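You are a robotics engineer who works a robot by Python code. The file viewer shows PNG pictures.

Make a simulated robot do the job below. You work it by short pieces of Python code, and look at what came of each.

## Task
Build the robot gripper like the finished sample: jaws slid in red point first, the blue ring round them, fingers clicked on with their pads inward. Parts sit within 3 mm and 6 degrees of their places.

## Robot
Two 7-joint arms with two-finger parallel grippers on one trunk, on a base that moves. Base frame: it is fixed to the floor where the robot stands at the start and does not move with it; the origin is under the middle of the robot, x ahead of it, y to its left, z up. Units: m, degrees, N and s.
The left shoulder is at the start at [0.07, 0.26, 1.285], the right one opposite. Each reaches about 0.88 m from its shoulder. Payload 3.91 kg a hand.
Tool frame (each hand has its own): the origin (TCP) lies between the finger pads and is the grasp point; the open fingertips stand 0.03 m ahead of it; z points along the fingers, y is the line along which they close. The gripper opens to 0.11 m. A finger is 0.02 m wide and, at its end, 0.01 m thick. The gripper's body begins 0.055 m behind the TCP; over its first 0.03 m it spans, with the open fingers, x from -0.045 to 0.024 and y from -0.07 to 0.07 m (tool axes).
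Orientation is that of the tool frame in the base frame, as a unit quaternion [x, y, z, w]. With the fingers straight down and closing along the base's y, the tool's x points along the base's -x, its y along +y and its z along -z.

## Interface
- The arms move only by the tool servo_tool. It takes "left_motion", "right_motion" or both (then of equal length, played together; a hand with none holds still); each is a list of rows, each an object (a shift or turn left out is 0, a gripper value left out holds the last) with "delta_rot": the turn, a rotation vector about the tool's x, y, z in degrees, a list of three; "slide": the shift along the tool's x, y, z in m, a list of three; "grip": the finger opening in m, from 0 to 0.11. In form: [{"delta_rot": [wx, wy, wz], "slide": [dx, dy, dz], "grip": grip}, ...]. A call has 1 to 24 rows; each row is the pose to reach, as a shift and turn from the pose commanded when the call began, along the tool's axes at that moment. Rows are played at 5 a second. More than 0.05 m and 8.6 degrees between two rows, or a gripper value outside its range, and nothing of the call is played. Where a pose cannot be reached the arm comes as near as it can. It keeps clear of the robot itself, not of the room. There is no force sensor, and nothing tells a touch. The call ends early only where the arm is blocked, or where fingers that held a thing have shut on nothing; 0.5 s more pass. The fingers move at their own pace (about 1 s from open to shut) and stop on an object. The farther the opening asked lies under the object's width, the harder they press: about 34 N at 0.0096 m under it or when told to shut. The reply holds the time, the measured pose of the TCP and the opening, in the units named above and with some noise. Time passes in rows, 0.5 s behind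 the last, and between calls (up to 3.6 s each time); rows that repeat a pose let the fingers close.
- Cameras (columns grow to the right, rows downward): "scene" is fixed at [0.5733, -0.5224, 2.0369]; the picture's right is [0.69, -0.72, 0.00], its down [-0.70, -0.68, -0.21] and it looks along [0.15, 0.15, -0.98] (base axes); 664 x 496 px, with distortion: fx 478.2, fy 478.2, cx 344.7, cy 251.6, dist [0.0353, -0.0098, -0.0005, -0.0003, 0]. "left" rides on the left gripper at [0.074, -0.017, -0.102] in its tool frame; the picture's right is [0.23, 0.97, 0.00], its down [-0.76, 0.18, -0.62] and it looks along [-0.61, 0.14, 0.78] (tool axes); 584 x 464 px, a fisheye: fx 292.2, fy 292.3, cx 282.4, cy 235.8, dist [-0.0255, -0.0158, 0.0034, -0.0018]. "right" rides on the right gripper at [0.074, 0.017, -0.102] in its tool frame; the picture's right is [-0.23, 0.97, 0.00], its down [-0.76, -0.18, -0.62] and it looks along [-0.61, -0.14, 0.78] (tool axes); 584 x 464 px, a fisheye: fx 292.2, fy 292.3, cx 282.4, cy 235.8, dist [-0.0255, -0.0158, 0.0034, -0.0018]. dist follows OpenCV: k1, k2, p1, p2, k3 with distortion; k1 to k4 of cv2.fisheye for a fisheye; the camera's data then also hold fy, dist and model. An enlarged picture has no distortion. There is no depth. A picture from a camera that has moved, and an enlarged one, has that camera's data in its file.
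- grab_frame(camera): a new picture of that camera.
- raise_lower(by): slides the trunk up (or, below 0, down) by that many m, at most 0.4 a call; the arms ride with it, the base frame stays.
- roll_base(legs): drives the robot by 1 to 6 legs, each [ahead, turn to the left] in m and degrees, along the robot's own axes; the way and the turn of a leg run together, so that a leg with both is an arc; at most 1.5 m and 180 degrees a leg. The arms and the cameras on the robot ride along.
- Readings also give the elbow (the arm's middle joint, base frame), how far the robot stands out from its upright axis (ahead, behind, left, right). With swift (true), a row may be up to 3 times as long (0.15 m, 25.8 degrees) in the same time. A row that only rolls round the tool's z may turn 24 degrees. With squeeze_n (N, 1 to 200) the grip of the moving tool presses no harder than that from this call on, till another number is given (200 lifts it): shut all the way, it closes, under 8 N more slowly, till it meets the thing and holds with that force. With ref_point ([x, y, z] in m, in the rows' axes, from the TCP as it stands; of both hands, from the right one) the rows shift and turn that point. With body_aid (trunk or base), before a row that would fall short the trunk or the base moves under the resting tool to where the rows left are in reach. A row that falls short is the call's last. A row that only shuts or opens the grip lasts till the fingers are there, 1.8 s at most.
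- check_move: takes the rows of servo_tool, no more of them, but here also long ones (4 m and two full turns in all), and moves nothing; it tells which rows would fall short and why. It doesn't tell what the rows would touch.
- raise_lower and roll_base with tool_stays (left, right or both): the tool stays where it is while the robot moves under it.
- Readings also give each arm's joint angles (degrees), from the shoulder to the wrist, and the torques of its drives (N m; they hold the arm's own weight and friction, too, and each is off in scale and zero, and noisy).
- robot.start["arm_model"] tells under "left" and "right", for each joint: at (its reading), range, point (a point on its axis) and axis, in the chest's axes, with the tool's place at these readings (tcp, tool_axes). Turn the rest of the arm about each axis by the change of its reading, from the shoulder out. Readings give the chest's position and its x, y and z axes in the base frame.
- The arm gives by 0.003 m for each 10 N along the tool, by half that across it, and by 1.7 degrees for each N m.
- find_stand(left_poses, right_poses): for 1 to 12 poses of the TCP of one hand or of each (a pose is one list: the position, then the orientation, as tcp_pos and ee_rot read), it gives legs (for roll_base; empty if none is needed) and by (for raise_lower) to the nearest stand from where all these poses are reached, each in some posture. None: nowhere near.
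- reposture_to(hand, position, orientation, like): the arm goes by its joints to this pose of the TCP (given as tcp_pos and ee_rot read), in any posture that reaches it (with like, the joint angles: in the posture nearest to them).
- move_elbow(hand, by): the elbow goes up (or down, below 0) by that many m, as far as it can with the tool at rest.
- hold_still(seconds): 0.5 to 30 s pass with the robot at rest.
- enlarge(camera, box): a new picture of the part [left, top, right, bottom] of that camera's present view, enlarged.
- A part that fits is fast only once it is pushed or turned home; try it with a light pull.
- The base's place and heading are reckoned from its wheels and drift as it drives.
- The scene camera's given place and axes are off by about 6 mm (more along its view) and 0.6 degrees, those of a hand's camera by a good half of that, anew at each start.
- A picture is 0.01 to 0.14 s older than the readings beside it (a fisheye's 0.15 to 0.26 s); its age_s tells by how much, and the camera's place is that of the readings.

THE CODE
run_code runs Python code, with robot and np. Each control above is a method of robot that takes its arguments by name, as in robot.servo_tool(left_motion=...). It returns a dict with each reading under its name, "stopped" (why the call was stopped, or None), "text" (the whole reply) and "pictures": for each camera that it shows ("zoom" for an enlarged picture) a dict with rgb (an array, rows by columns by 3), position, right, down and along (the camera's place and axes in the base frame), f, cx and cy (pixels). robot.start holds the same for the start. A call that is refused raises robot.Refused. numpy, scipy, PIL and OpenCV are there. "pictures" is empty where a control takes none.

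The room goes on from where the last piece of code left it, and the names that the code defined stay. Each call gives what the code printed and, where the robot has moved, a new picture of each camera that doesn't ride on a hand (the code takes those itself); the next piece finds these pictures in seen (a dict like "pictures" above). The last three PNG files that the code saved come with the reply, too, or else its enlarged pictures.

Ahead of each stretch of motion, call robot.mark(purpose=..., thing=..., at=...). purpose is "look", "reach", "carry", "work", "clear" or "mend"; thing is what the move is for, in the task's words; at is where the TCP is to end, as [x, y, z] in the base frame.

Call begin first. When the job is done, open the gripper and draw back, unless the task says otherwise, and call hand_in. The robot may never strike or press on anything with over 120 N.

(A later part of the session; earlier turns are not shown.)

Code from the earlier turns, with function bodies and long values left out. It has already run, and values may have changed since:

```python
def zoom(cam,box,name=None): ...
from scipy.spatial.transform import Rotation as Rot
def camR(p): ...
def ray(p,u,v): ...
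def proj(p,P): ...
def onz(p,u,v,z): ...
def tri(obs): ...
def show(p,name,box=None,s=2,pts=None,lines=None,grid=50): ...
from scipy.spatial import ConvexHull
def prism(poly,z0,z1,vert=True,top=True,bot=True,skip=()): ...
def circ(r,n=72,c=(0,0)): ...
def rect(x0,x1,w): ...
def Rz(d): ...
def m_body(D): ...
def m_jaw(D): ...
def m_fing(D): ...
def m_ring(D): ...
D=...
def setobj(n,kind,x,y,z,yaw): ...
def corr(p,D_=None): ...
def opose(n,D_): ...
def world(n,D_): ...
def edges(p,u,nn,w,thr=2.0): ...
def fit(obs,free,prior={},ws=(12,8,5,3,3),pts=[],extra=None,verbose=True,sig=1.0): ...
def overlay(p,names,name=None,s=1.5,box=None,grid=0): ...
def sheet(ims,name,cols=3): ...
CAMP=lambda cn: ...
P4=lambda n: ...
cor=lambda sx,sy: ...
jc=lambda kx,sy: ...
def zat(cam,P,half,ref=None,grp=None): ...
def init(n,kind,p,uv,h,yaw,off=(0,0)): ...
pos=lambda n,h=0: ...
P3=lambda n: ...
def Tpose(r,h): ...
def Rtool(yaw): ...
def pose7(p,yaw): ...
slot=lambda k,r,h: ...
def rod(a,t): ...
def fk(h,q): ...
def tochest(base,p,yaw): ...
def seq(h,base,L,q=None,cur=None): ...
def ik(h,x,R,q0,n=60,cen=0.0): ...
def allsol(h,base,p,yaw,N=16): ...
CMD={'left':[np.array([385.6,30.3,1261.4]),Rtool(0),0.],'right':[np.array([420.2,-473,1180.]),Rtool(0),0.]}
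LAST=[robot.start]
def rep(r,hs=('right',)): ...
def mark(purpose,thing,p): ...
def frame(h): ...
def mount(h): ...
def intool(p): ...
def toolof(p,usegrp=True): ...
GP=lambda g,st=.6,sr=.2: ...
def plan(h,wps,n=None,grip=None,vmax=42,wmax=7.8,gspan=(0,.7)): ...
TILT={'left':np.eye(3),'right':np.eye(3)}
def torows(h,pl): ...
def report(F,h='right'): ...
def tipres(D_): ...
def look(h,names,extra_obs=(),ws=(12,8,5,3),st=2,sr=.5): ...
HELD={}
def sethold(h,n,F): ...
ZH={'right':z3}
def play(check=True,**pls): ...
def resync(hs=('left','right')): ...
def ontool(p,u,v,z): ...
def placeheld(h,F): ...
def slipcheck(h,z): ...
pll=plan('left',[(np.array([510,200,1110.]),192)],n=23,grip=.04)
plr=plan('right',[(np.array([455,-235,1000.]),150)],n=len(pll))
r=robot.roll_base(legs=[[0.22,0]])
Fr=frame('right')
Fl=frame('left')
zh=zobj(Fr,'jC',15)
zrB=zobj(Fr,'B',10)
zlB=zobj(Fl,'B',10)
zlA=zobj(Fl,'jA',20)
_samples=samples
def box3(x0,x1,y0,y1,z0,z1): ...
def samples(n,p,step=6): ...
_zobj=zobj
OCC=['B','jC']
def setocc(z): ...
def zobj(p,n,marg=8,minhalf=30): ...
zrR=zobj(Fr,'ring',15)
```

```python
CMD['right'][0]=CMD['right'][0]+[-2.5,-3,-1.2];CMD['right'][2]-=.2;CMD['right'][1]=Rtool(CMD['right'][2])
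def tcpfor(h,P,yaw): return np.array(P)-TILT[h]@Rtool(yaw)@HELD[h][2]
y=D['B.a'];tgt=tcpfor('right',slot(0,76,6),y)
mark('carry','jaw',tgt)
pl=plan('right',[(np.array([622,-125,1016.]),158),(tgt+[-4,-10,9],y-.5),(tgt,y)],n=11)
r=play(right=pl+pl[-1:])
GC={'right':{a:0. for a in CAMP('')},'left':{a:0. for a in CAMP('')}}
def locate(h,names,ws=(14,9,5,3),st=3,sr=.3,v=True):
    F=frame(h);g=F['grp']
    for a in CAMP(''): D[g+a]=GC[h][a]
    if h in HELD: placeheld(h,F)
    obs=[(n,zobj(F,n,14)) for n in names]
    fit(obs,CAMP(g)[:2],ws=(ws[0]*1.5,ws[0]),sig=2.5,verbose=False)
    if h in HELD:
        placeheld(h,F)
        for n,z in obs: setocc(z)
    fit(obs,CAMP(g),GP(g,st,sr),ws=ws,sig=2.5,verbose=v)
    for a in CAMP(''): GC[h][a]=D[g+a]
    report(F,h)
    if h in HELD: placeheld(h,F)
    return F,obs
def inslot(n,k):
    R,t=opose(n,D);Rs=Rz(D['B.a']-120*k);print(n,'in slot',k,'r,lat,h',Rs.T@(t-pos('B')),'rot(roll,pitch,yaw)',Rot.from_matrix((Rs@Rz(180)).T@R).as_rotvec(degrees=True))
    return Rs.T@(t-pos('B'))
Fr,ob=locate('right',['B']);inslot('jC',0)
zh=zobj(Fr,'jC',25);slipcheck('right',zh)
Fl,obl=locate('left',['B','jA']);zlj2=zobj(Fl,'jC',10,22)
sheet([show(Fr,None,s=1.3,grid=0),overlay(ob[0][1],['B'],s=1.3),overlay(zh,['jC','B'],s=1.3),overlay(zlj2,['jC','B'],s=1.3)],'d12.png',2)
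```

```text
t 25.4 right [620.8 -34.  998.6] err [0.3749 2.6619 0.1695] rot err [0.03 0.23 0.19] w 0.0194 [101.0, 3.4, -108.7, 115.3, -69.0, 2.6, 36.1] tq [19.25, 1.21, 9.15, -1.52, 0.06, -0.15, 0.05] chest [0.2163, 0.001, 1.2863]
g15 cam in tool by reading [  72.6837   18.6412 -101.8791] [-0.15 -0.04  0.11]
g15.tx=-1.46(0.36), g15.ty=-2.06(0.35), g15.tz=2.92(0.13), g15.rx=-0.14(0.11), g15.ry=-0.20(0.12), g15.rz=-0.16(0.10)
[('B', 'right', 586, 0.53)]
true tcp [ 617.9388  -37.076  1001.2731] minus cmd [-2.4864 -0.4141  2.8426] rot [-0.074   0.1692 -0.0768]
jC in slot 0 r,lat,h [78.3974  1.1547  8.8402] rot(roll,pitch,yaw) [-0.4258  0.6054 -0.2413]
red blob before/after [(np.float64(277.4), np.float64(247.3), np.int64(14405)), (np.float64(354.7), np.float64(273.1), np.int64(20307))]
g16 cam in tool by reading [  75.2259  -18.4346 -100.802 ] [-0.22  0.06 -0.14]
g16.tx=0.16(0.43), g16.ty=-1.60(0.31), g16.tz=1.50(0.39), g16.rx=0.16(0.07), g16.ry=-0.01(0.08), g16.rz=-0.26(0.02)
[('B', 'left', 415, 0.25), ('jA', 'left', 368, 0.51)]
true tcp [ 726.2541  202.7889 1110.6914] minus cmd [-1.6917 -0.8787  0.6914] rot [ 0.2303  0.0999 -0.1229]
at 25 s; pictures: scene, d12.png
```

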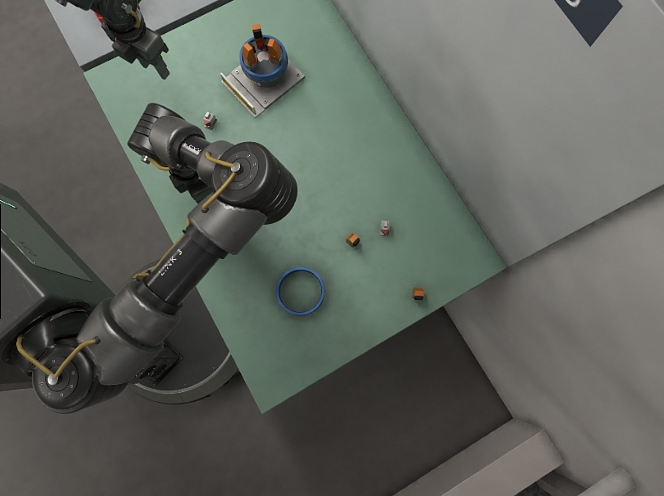

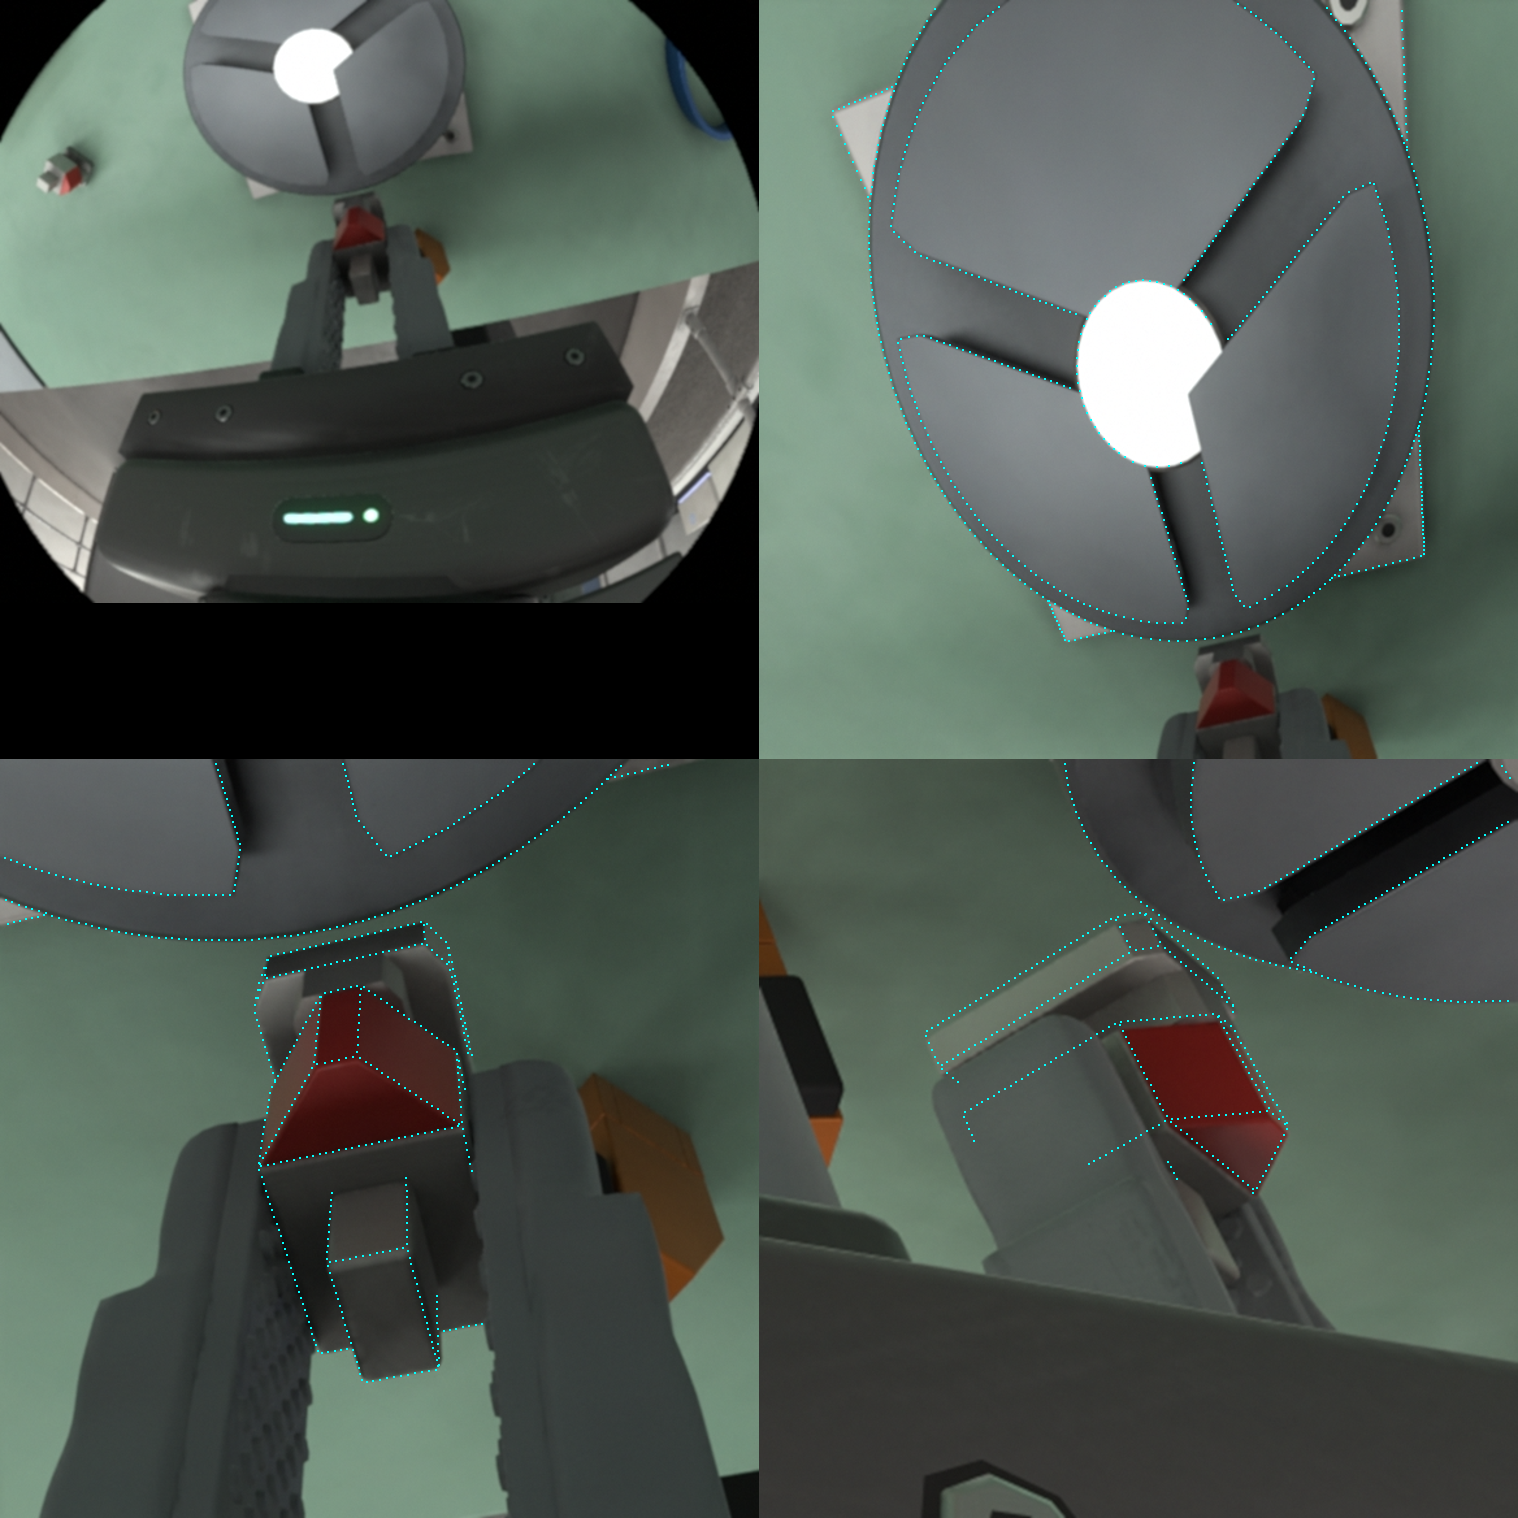

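```python
def gripocc(F,w):
    Rt,tt=toolof(F);w=w*500
    return [(b@Rt.T+tt)/1000 for b in (box3(-11,11,w+.6,w+12,15,31),box3(-11,11,-w-12,-w-.6,15,31),box3(-11,11.5,w+.6,w+19,-56,17),box3(-11,11.5,-w-19,-w-.6,-56,17),box3(-45,25,-74,74,-95,-53.5))]
zlj2['occ']['grip']=gripocc(Fr,.0194)
P6=lambda n:P4(n)+[n+'.rx',n+'.ry']
gr,gl=Fr['grp'],Fl['grp']
fit(ob+obl+[('jC',zh),('jC',zlj2),('B',zh),('B',zlj2)],P6('jC')+CAMP(gr)+CAMP(gl),{**GP(gr,3,.3),**GP(gl,3,.3),'jC.rx':(D['jC.rx'],.3),'jC.ry':(D['jC.ry'],.3)},ws=(7,4,3),sig=2.5)
print(HELD['right'][2]);sethold('right','jC',Fr);e=inslot('jC',0);report(Fr)
def slotmove(h,k,cur,goal):
    return CMD[h][0]+Rz(D['B.a']-120*k)@(np.array(goal,float)-cur)
y=CMD['right'][2]+.2
w1=slotmove('right',0,e,[74.5,0,3.5]);w2=slotmove('right',0,e,[72,0,0.4])
pl=plan('right',[(w1,y),(w2,y)],n=4)
r=play(right=pl+pl[-1:])
def both(n,k,h='right',o='left',onames=('B','jA')):
    global Fr,Fl,zh,zo
    F,ob=locate(h,['B'],v=False);zh=zobj(F,n,25)
    Fo,obo=locate(o,list(onames),v=False);zo=zobj(Fo,n,10,22);zo['occ']['grip']=gripocc(F,LAST[0][h+'_width'])
    inslot(n,k);g1,g2=F['grp'],Fo['grp']
    fit(ob+obo+[(n,zh),(n,zo),('B',zh),('B',zo)],P6(n)+CAMP(g1)+CAMP(g2),{**GP(g1,3,.3),**GP(g2,3,.3),n+'.rx':(D[n+'.rx'],.5),n+'.ry':(D[n+'.ry'],1)},ws=(7,4,3),sig=2.5,verbose=False)
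    sethold(h,n,F);return inslot(n,k)
e=both('jC',0)
sheet([overlay(zh,['jC','B'],s=1.5),overlay(zo,['jC','B'],s=1.5)],'d13.png',2)
```

```text
jC.x=618.63(0.08), jC.y=-37.87(0.11), jC.z=956.85(0.13), jC.a=-15.05(0.23), jC.rx=-0.49(0.15), jC.ry=0.48(0.16), g15.tx=-2.01(0.22), g15.ty=-2.17(0.28), g15.tz=3.05(0.10), g15.rx=-0.12(0.09), g15.ry=-0.40(0.07), g15.rz=0.04(0.07), g16.tx=0.04(0.37), g16.ty=-1.60(0.31), g16.tz=1.20(0.40), g16.rx=0.15(0.07), g16.ry=-0.02(0.07), g16.rz=-0.23(0.02)
[('B', 'right', 588, 0.57), ('B', 'left', 415, 0.49), ('jA', 'left', 369, 0.54), ('jC', 'right', 337, 0.82), ('jC', 'left', 176, 0.82), ('B', 'right', 175, 0.52), ('B', 'left', 153, 0.41)]
[ 1.0346 -0.0242 44.6673]
held jC [ 1.0818  0.1743 44.3287] [-0.4521  0.5249  0.3056]
jC in slot 0 r,lat,h [78.4393  1.6659  9.0896] rot(roll,pitch,yaw) [-0.4948  0.4823  0.4271]
true tcp [ 617.6134  -37.3746 1001.1806] minus cmd [-2.8118 -0.7127  2.7501] rot [-0.0518 -0.0295  0.1219]
t 26.4 right [623.5 -34.5 993.2] err [-3.5755  2.2749  3.4591] rot err [ 0.02  0.11 -0.01] w 0.0194 [100.3, 3.4, -109.2, 114.1, -68.8, 2.1, 34.8] tq [17.86, 1.37, 7.41, -3.02, -0.38, -0.62, -0.15] chest [0.215, 0.0019, 1.286]
g17 cam in tool by reading [  74.1918   17.3241 -101.6427] [-0.07 -0.09 -0.01]
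true tcp [622.1574 -35.6674 994.0747] minus cmd [-4.9181  1.1075  4.3339] rot [ 0.0292 -0.0356 -0.2416]
g18 cam in tool by reading [  72.5605  -16.8877 -101.4194] [-0.04  0.06 -0.07]
true tcp [ 724.95    202.5788 1111.5532] minus cmd [-2.9958 -1.0888  1.5532] rot [ 0.2135  0.0203 -0.1209]
jC in slot 0 r,lat,h [74.5283 -1.2505  1.9832] rot(roll,pitch,yaw) [-0.4144  0.4983  0.2622]
held jC [ 0.9423 -0.1353 45.2705] [-0.3331  0.0317 -0.2665]
jC in slot 0 r,lat,h [74.7243 -1.2448  0.8321] rot(roll,pitch,yaw) [-0.18   -0.137  -0.0927]
at 26 s; pictures: scene, d13.png
```

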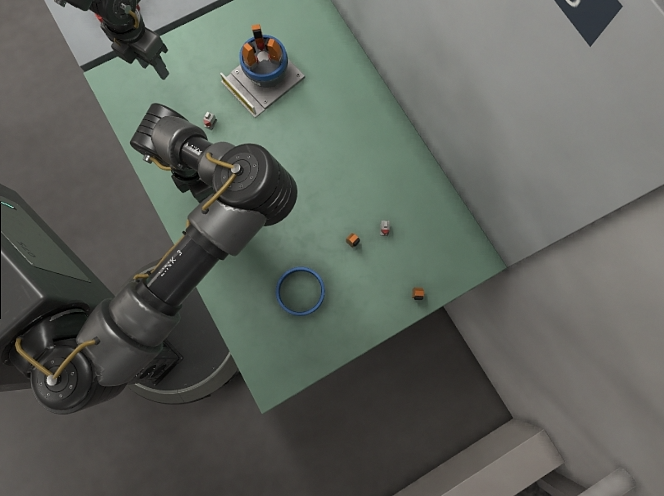

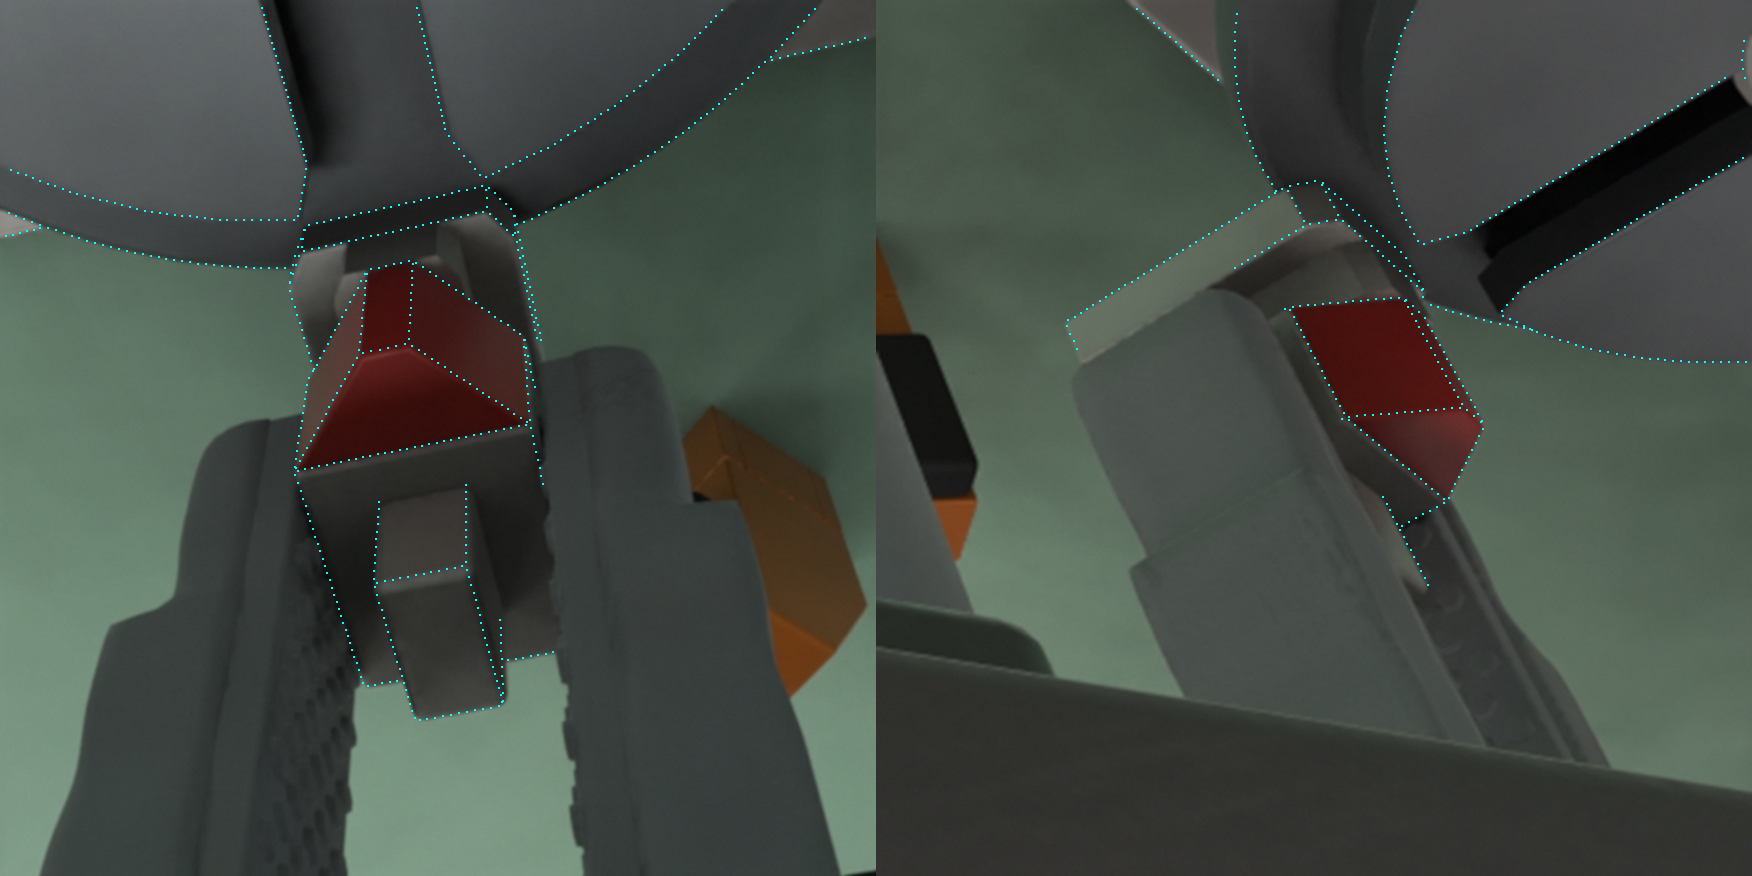

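```python
mark('work','jaw',tcpfor('right',slot(0,36,0),D['B.a']))
y=CMD['right'][2]+.1
w1=slotmove('right',0,np.zeros(3),[-2,.8,0.2]);w2=slotmove('right',0,np.zeros(3),[-9,.9,0.2])
pl=plan('right',[(w1,y),(w2,y)],n=4)
r=play(right=pl)
e=both('jC',0)
sheet([overlay(zh,['jC','B'],s=1.5),overlay(zo,['jC','B'],s=1.5)],'d14.png',2)
```

```text
t 27.5 right [630.1 -37.8 994. ] err [-5.4089  2.2442  4.0591] rot err [0.03 0.23 0.  ] w 0.0194 [100.3, 4.1, -109.4, 112.9, -68.7, 2.6, 32.9] tq [17.11, 1.79, 7.23, -2.36, -0.46, -0.56, -0.04] chest [0.2152, 0.0018, 1.2858]
g19 cam in tool by reading [  74.4022   17.9988 -101.7864] [-0.11 -0.04  0.03]
true tcp [629.93   -38.8117 994.094 ] minus cmd [-5.5788  1.2325  4.1532] rot [ 0.117   0.3011 -0.2627]
g20 cam in tool by reading [  72.5601  -16.8877 -101.3194] [-0.05  0.04 -0.07]
true tcp [ 725.0605  202.5307 1111.1331] minus cmd [-2.8853 -1.1369  1.1331] rot [ 0.2287  0.005  -0.1043]
jC in slot 0 r,lat,h [66.6124 -0.6028  1.0559] rot(roll,pitch,yaw) [-0.3006  0.3531 -0.2292]
held jC [ 0.9601 -0.1331 45.2488] [-0.409  -0.3616 -0.097 ]
jC in slot 0 r,lat,h [66.5806 -0.4899  0.946 ] rot(roll,pitch,yaw) [-0.3166 -0.0963  0.0313]
at 28 s; pictures: scene, d14.png
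```

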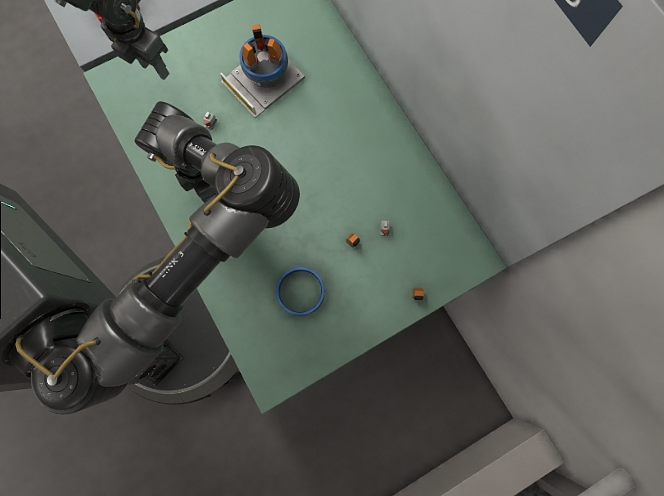

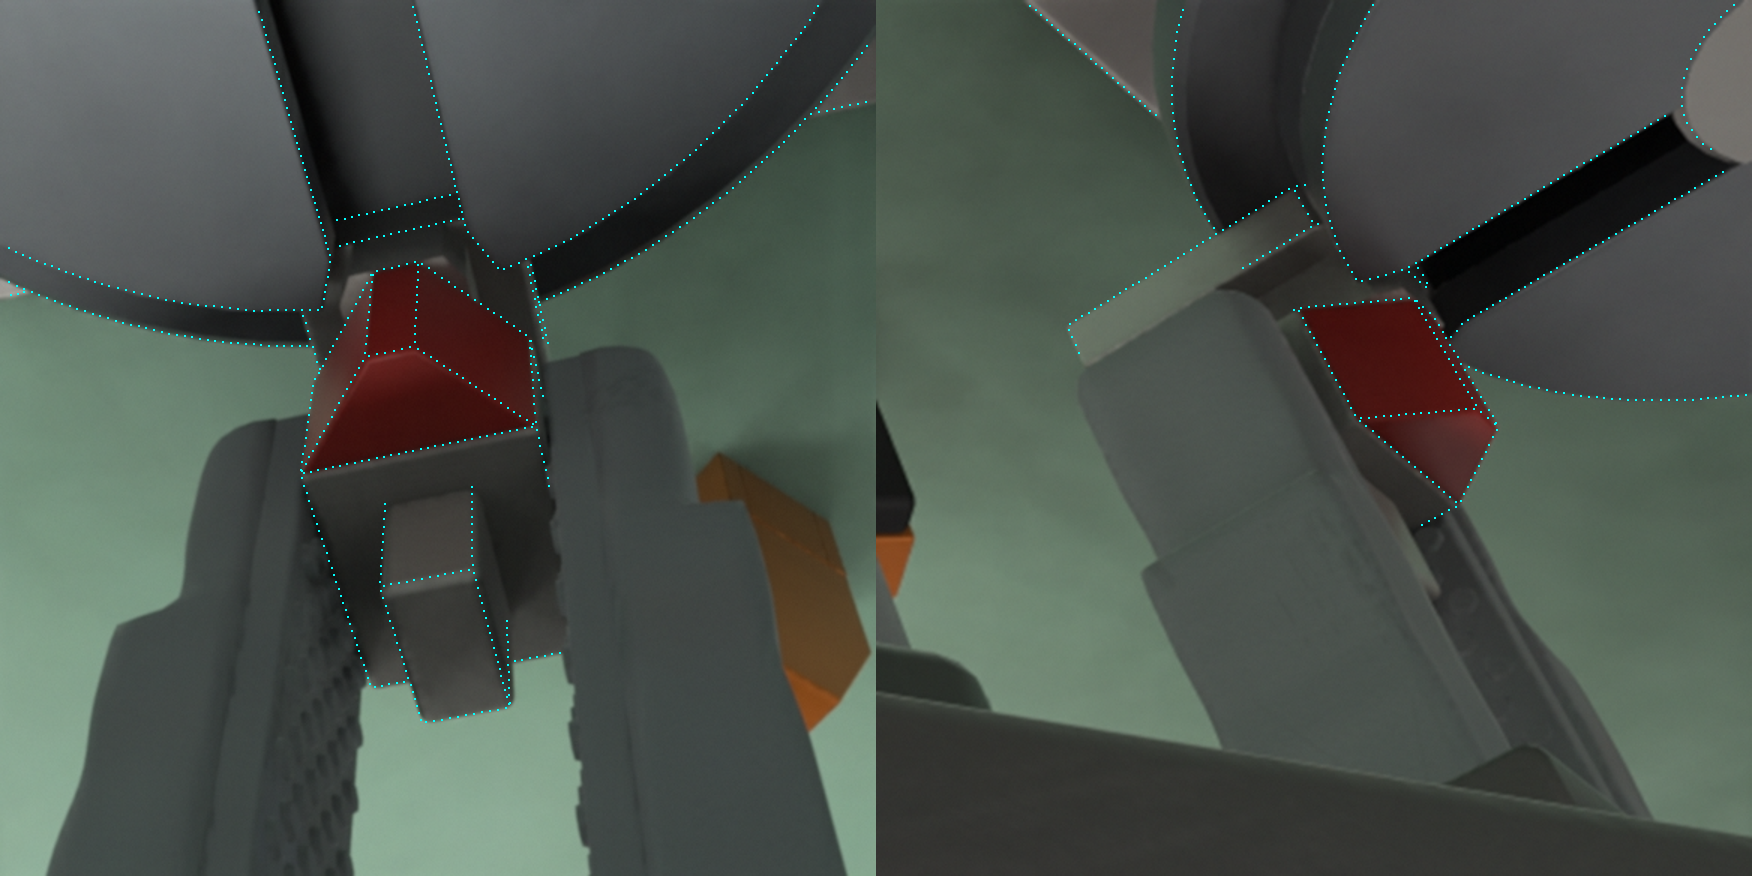

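```python
y=CMD['right'][2]
w2=slotmove('right',0,np.zeros(3),[-31.5,.4,0.3])
pl=plan('right',[(w2,y)],n=8)
r=play(right=pl)
e=both('jC',0)
sheet([overlay(zh,['jC','B'],s=1.5),overlay(zo,['jC','B'],s=1.5)],'d15.png',2)
```

```text
t 29.4 right [659.6 -45.5 993.5] err [-6.1597  3.3362  3.2591] rot err [0.06 0.45 0.  ] w 0.0194 [101.1, 5.6, -111.3, 107.7, -67.2, 5.1, 26.3] tq [21.0, 3.2, 7.67, -4.46, -0.69, -1.56, -0.1] chest [0.2144, 0.0018, 1.2843]
g21 cam in tool by reading [  73.6143   17.0171 -101.9692] [-0.18 -0.04  0.04]
true tcp [659.1733 -47.1896 993.8008] minus cmd [-6.5864  1.6466  3.5599] rot [-0.0909  0.0638 -0.1262]
g22 cam in tool by reading [ 74.0758 -18.7061 -99.8141] [-0.01  0.05 -0.14]
true tcp [ 725.1905  202.4936 1111.3511] minus cmd [-2.7553 -1.174   1.3511] rot [ 0.2326  0.0261 -0.1301]
jC in slot 0 r,lat,h [35.952  -0.2242  0.788 ] rot(roll,pitch,yaw) [-0.513  -0.3248  0.0786]
held jC [ 0.6886 -0.1304 44.9885] [-0.2596  0.1169 -0.1607]
jC in slot 0 r,lat,h [36.1687 -0.2668  1.1074] rot(roll,pitch,yaw) [-0.3864  0.2103 -0.0141]
at 29 s; pictures: scene, d15.png
```

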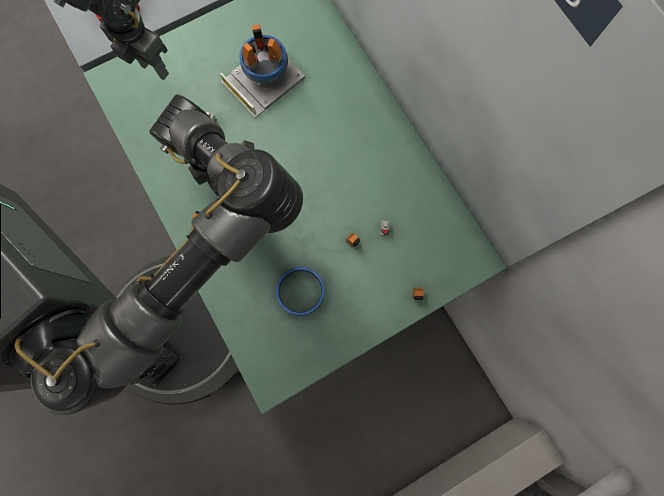

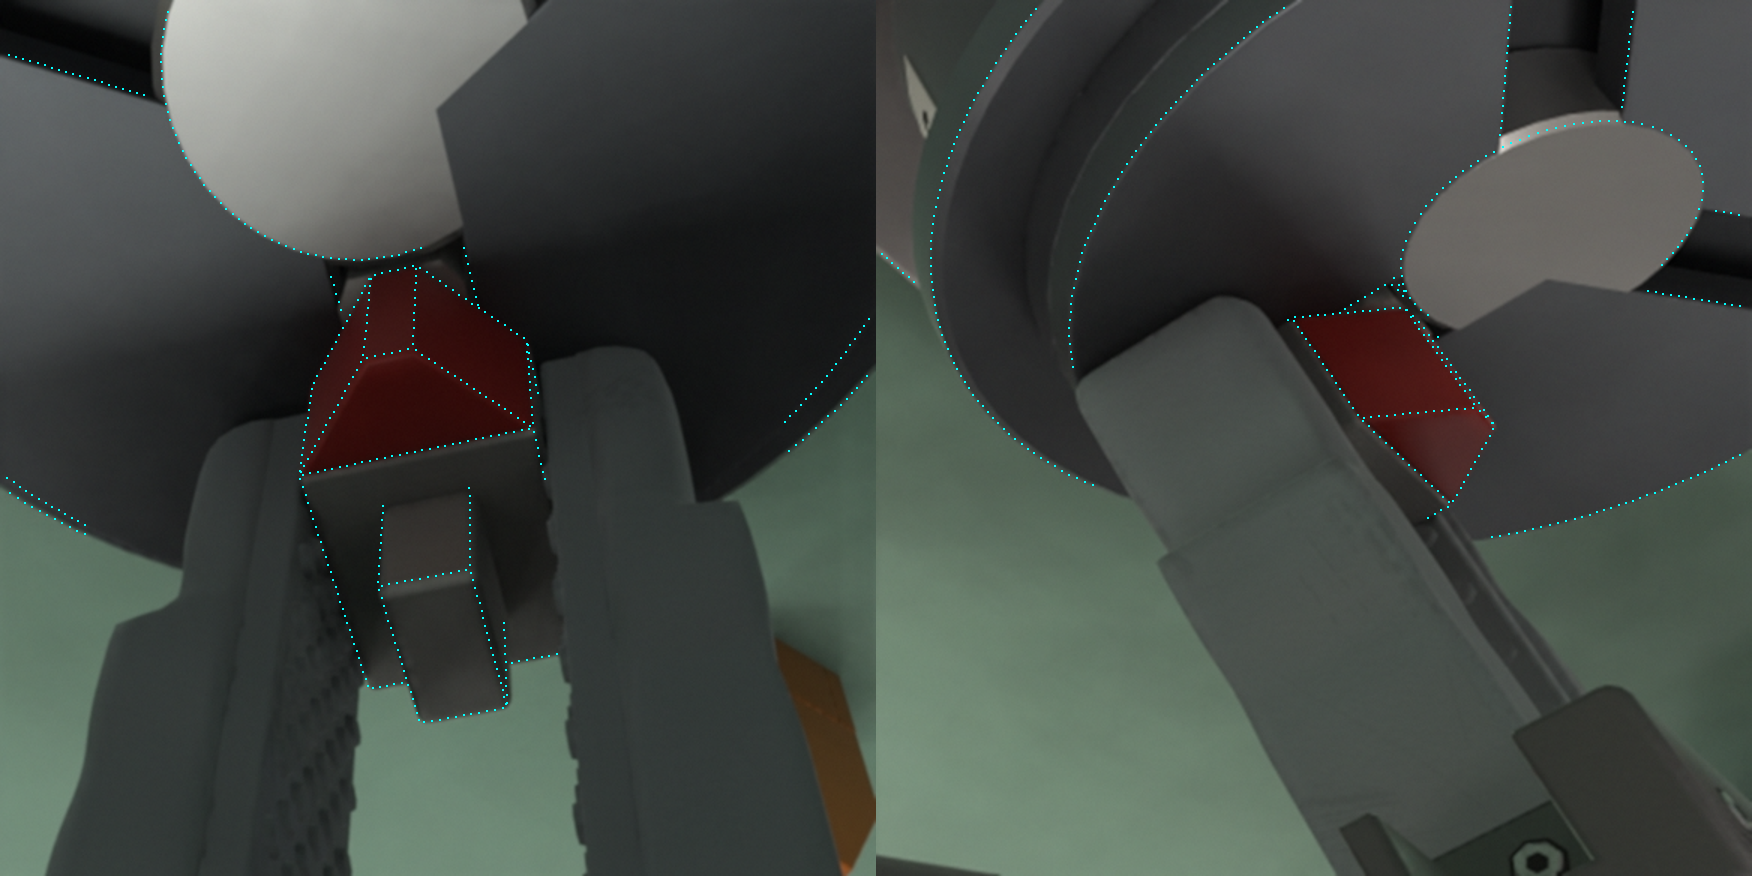

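```python
y=CMD['right'][2];p=slotmove('right',0,np.zeros(3),[1.2,0,1.0])
mark('clear','jaw',p+[0,0,45])
r=play(check=False,right=[(p,y,.04),(p,y,.04),(p,y,.04),(p+[0,0,4],y,.04),(p+[0,0,20],y,.04),(p+[0,0,40],y,.04),(p+[0,0,50],y,.04)])
del HELD['right']
Fr,ob=locate('right',['B'],v=False);zh=zobj(Fr,'jC',25)
D['jC.rx']=D['jC.ry']=0.;D['jC.z']=D['B.z']+.8
fit([('jC',zh)],P3('jC'),ws=(8,4,3));inslot('jC',0)
tr=pos('jB',46+3)+Rz(D['jB.a'])@[-1,0,0]-[-1.5,0,1];yr=D['jB.a']+360
tl=pos('jA',46+3)+Rz(D['jA.a'])@[-1,0,0]-[-1,-1,0];yl=D['jA.a']+360
mark('reach','jaw',tr)
p=CMD['right'][0]
plr=plan('right',[(np.array([770,-215,1055.]),(y+yr)/2),(tr+[-3,5,50],yr-1),(tr,yr)],n=16)
pll=plan('left',[(tl+[-1,2,60],yl-.5),(tl,yl)],n=16)
r=play(right=plr+plr[-1:],left=pll+pll[-1:])
OCC+=['jA','jB','fB','fC','fA']
Fr,ob=locate('right',['jB','fB'],ws=(24,14,8,4,3));Fl,obl=locate('left',['jA'],ws=(24,14,8,4,3))
sheet([show(Fr,None,s=1.1,grid=0)]+[overlay(z,[n],s=1.1) for n,z in ob]+[show(Fl,None,s=1.1,grid=0)]+[overlay(z,[n],s=1.1) for n,z in obl]+[overlay(zh,['jC'],s=1.1)],'d16.png')
```

```text
t 31.1 right [ 662.9  -45.9 1040.8] err [-1.7032  2.616  -0.4409] rot err [ 0.2  -0.26  0.12] w 0.0396 [106.2, 6.6, -107.6, 110.1, -69.8, 9.6, 28.1] tq [19.95, 1.05, 8.96, -2.38, -0.14, -0.06, -0.11] chest [0.2175, 0.0016, 1.2847]
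g23 cam in tool by reading [  73.4683   18.8044 -102.0332] [-0.08  0.03  0.19]
true tcp [ 661.4493  -47.8958 1039.0903] minus cmd [-3.1539  0.6201 -2.1506] rot [-0.0416 -0.588  -0.1141]
jC.x=659.75(0.02), jC.y=-47.22(0.02), jC.a=-14.84(0.09)
[('jC', 'right', 271, 0.62)]
jC in slot 0 r,lat,h [36.3155 -0.2942  0.8   ] rot(roll,pitch,yaw) [0.     0.     0.6345]
t 34.8 right [ 867.5 -376.4  925.7] err [-1.369   2.7071 -0.5853] rot err [ 0.17  0.19 -0.02] w 0.0396 [91.9, 25.6, -125.9, 51.5, -62.1, 22.6, -100.8] tq [24.59, -0.22, 7.24, -3.76, 0.11, -0.1, 0.01] chest [0.2165, 0.0017, 1.2825]
t 34.8 left [758.1 143.4 925.8] err [-2.6572  2.6387 -1.4853] rot err [-0.09 -0.13 -0.24] w 0.0397 [96.0, 13.4, -121.4, 89.7, -60.0, 5.9, 6.4] tq [32.91, 0.78, 6.31, -1.24, 0.2, -0.15, -0.28] chest [0.2165, 0.0017, 1.2825]
g24 cam in tool by reading [  72.3996   17.4278 -101.4104] [ 0.02 -0.01 -0.02]
g24.tx=1.93(0.36), g24.ty=-2.85(0.28), g24.tz=-0.23(0.26), g24.rx=0.03(0.12), g24.ry=0.23(0.14), g24.rz=-0.17(0.06)
[('jB', 'right', 480, 0.77), ('fB', 'right', 42, 0.32)]
true tcp [ 867.9691 -380.2729  925.0975] minus cmd [-0.8999 -1.1658 -1.1877] rot [ 0.2317  0.4079 -0.1724]
g25 cam in tool by reading [  73.6183  -16.8365 -101.7206] [-0.05  0.04  0.  ]
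g25.tx=0.84(0.35), g25.ty=-2.17(0.29), g25.tz=-0.90(0.22), g25.rx=-0.15(0.10), g25.ry=0.36(0.14), g25.rz=-0.05(0.12)
[('jA', 'left', 498, 0.64)]
true tcp [757.9761 140.5245 925.1901] minus cmd [-2.781  -0.2368 -2.0952] rot [-0.2954  0.2467 -0.2642]
at 35 s; pictures: scene, d16.png
```

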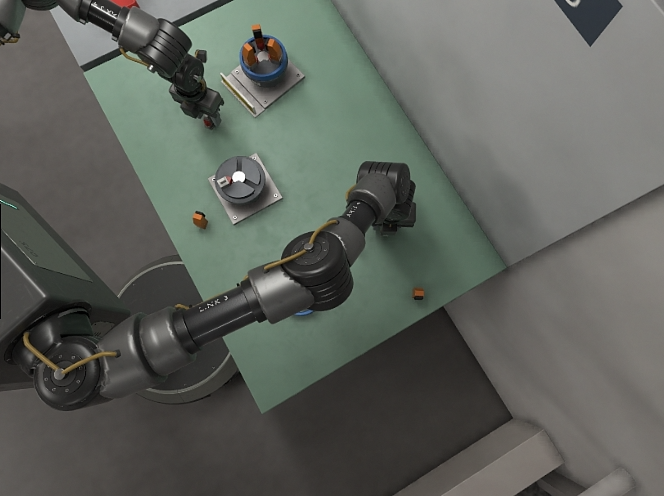

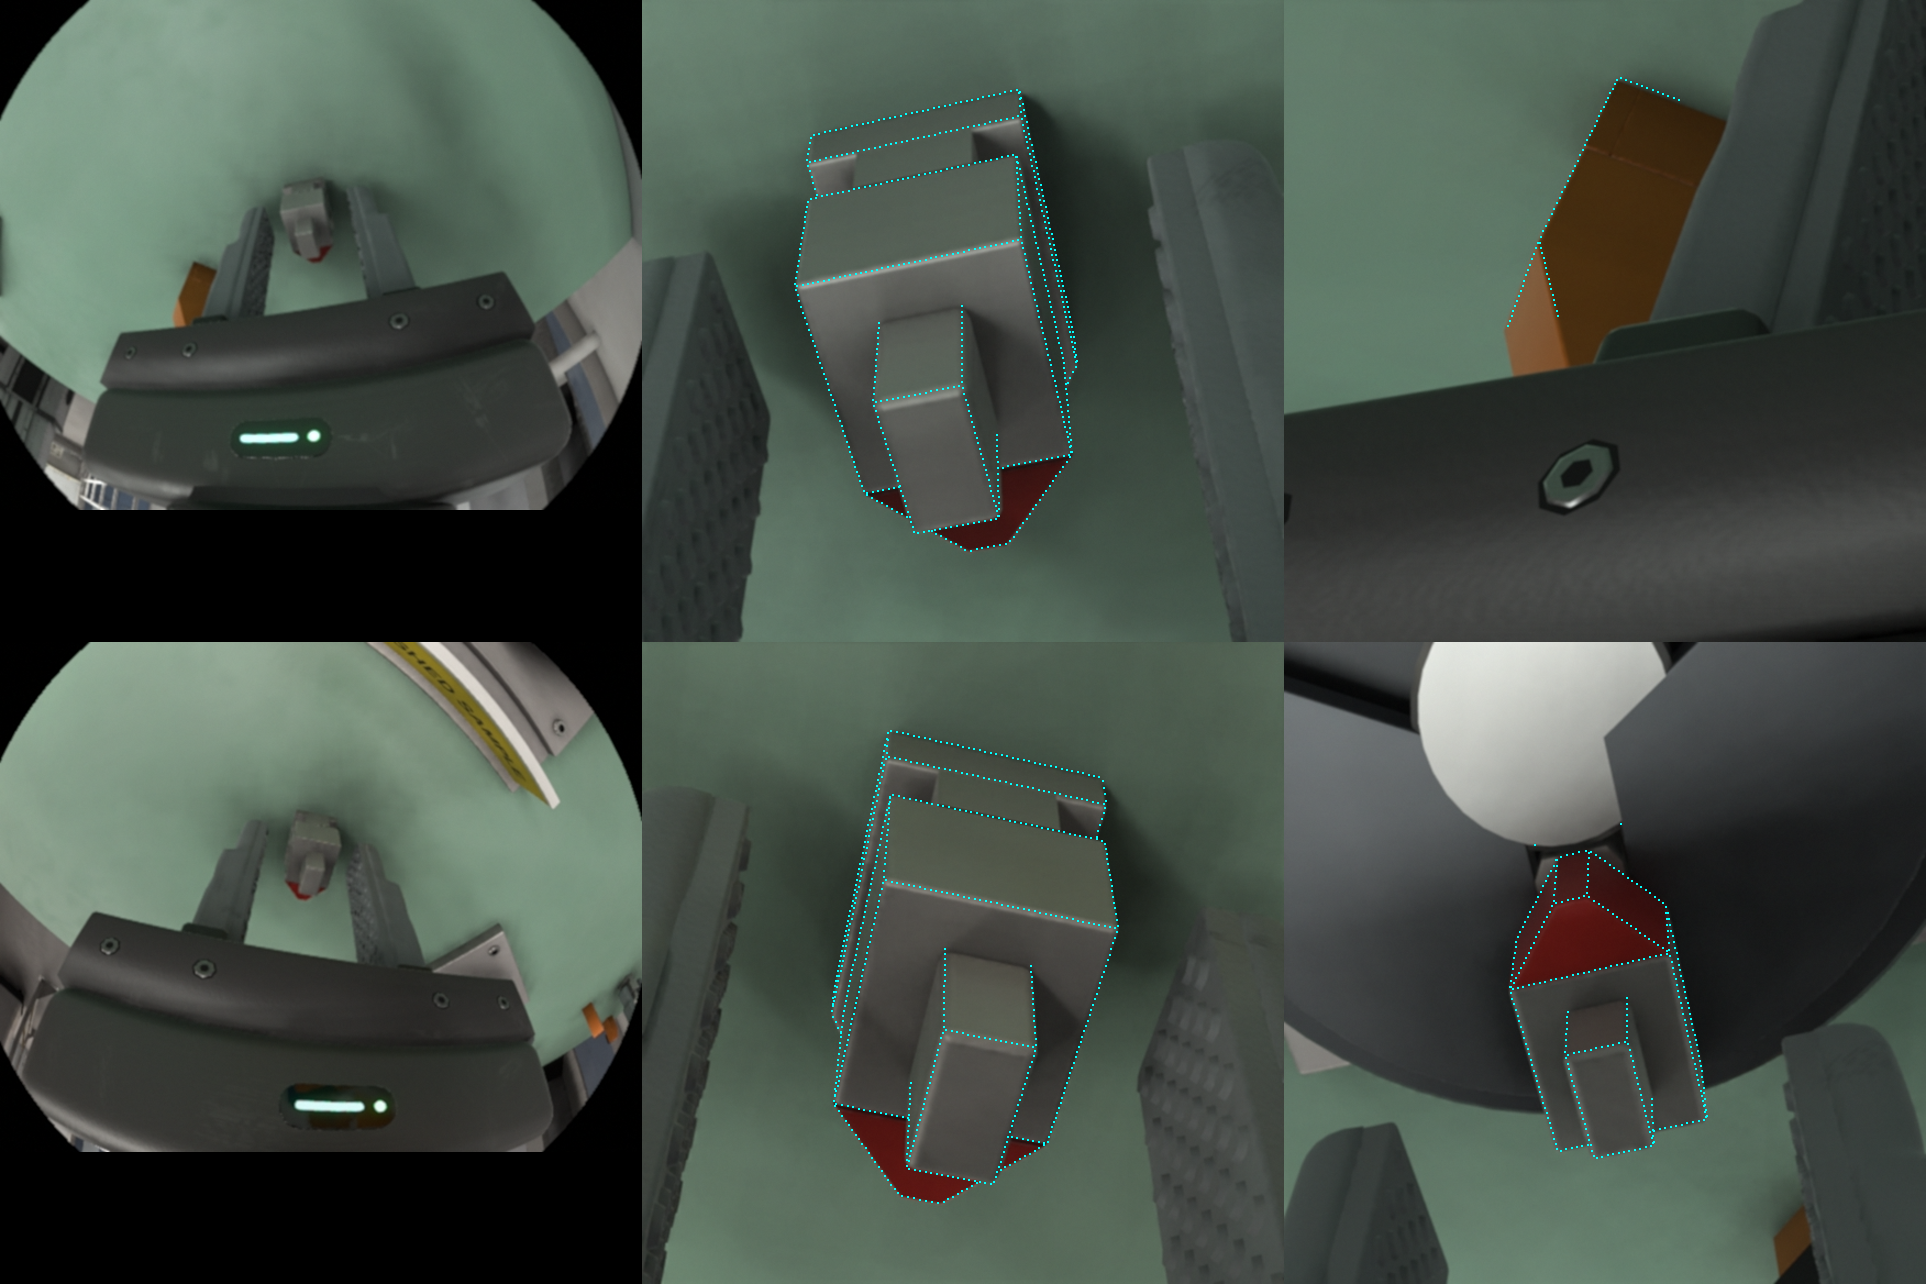

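```python
def centre(h,F,n,hz,dx):
    tt=toolof(F)[1];return CMD[h][0]+pos(n,hz)+Rz(D[n+'.a'])@[dx,0,0]-tt
pr=centre('right',Fr,'jB',46.2,-.8);pl_=centre('left',Fl,'jA',46.2,-.6);yr=CMD['right'][2]+.15;yl=CMD['left'][2]+.2
r=play(check=False,squeeze_n=16,right=[(pr,yr,.03),(pr,yr,.026),(pr,yr,0.)],left=[(pl_,yl,.03),(pl_,yl,.026),(pl_,yl,0.)])
ims=[]
for h,n in (('right','jB'),('left','jA')):
    F,ob=locate(h,[n],ws=(10,6,4,3),v=False);sethold(h,n,F);ZH[h]=ob[0][1];ims.append(overlay(ob[0][1],[n],s=1.2))
sheet(ims,'d17.png')
```

```text
t 36.6 right [ 867.7 -374.8  924.5] err [-0.42    3.2747 -1.173 ] rot err [0.11 0.04 0.45] w 0.0196 [91.9, 25.7, -125.8, 52.1, -62.0, 22.3, -100.8] tq [23.94, -0.66, 6.66, -3.59, 0.09, -0.09, 0.0] chest [0.2164, 0.0015, 1.2826]
t 36.6 left [760.  140.2 927. ] err [-2.1639  0.3428  0.4196] rot err [0.   0.   0.01] w 0.0197 [95.8, 13.1, -121.2, 88.9, -60.1, 6.2, 6.5] tq [33.92, 0.53, 5.92, -1.34, 0.14, -0.09, -0.21] chest [0.2164, 0.0015, 1.2826]
g26 cam in tool by reading [  72.6886   17.1774 -102.0796] [-0.15 -0.21  0.03]
true tcp [ 868.0638 -379.1934  924.3492] minus cmd [-0.0562 -1.1187 -1.3237] rot [-0.0456  0.7049  0.0975]
held jB [-1.0122 -0.1818 46.0787] [ 0.4371  0.5549 -0.2475]
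g27 cam in tool by reading [  74.0842  -17.8027 -102.7   ] [-0.11  0.1  -0.04]
true tcp [759.245  139.6196 924.803 ] minus cmd [-2.9189 -0.2376 -1.7775] rot [-0.1634 -0.1205 -0.0128]
held jA [-0.5152 -0.1125 46.5171] [-0.1955 -0.0549 -0.1872]
at 37 s; pictures: scene, d17.png
```

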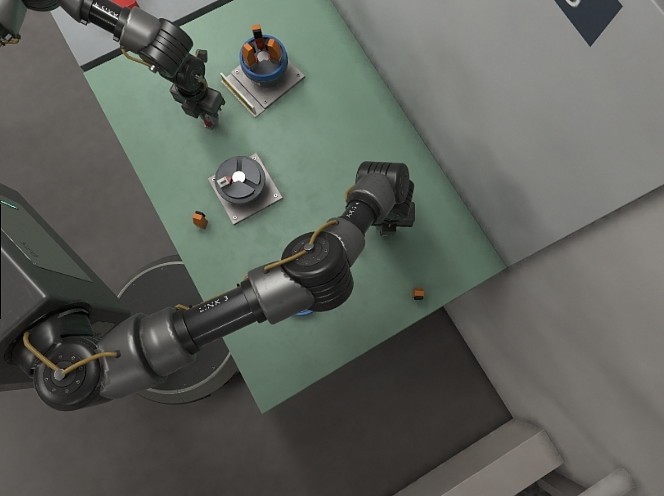

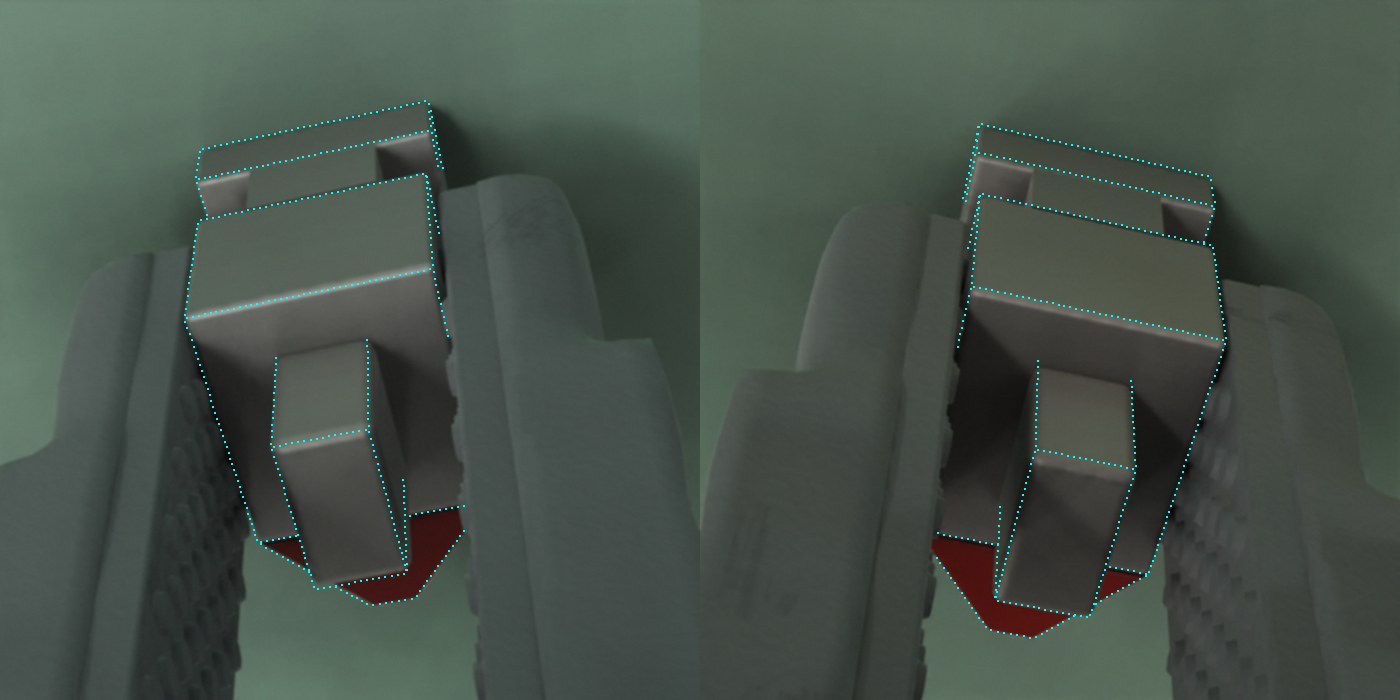

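```python
yl=D['B.a']-120+180;tl=tcpfor('left',slot(1,77,6),yl)-[-2.8,-.4,-.5]
mark('carry','jaw',tl)
p,_,y=CMD['left']
pll=[(p+[0,0,2],y,None)]
pll+=plan('left',[(p+[0,-1,25],y+.5),(np.array([765,70,1000.]),y+12),(tl+[4,6,8],yl-.5),(tl,yl)],n=14)
p,_,y=CMD['right']
plr=[(p+[0,0,2],y,None)]
plr+=plan('right',[(p+[0,1,25],y-.5),(p+[-25,50,95],y-18),(np.array([770,-255,1050.]),175)],n=14)
r=play(right=plr+plr[-1:],left=pll+pll[-1:])
def both(n,k,h='right',o='left',onames=('B',)):
    global zh,zo,F,Fo,ob,obo
    F,ob=locate(h,['B'],v=False);zh=zobj(F,n,25)
    Fo,obo=locate(o,list(onames),v=False);zo=zobj(Fo,n,10,22);zo['occ']['grip']=gripocc(F,LAST[0][h+'_width'])
    for _,z in obo: z['occ']['grip']=zo['occ']['grip']
    inslot(n,k);g1,g2=F['grp'],Fo['grp']
    fit(ob+obo+[(n,zh),(n,zo),('B',zh),('B',zo)],P6(n)+CAMP(g1)+CAMP(g2),{**GP(g1,3,.3),**GP(g2,3,.3),n+'.rx':(D[n+'.rx'],.5),n+'.ry':(D[n+'.ry'],1)},ws=(9,6,4,3),sig=2.5,verbose=False)
    sethold(h,n,F);return inslot(n,k)
e=both('jA',1,'left','right')
sheet([overlay(zh,['jA','B'],s=1.3),overlay(zo,['jA','B'],s=1.3),overlay(ob[0][1],['B'],s=1.3),overlay(obo[0][1],['B'],s=1.3)],'d18.png',2)
```

```text
t 40.3 right [ 768.9 -252.7 1049.3] err [-1.1  2.3 -0.7] rot err [-0.11  0.12  0.19] w 0.0196 [108.7, 29.9, -117.0, 96.3, -71.2, 14.2, -20.1] tq [22.07, -1.54, 9.89, -2.85, -0.08, -0.12, -0.06] chest [0.2175, 0.0005, 1.2859]
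t 40.3 left [ 751.8   -2.1 1000.2] err [-1.0183  0.4255 -0.5803] rot err [-0.15  0.06 -0.37] w 0.0196 [99.1, -3.7, -110.6, 78.7, -70.7, 12.9, 37.0] tq [36.19, 2.7, 5.92, -2.12, 0.08, 0.12, -0.21] chest [0.2175, 0.0005, 1.2859]
g28 cam in tool by reading [  74.6884  -19.5198 -102.5164] [-0.01  0.1  -0.04]
true tcp [750.5683  -2.7137 999.7041] minus cmd [-2.25   -0.1883 -1.0762] rot [-0.2343  0.0381 -0.267 ]
g29 cam in tool by reading [  73.99     17.1432 -100.9064] [-0.18  0.03  0.05]
true tcp [ 769.3284 -254.999  1049.6568] minus cmd [-0.6716  0.001  -0.3432] rot [-0.1628  0.0957  0.1185]
jA in slot 1 r,lat,h [77.3854 -0.3458  5.4256] rot(roll,pitch,yaw) [-0.055  -0.2456 -0.4545]
held jA [-0.8395 -0.0876 46.5809] [-0.1833 -0.1269 -0.1868]
jA in slot 1 r,lat,h [77.218  -0.1436  5.4606] rot(roll,pitch,yaw) [-0.1803 -0.2267 -0.2837]
at 40 s; pictures: scene, d18.png
```

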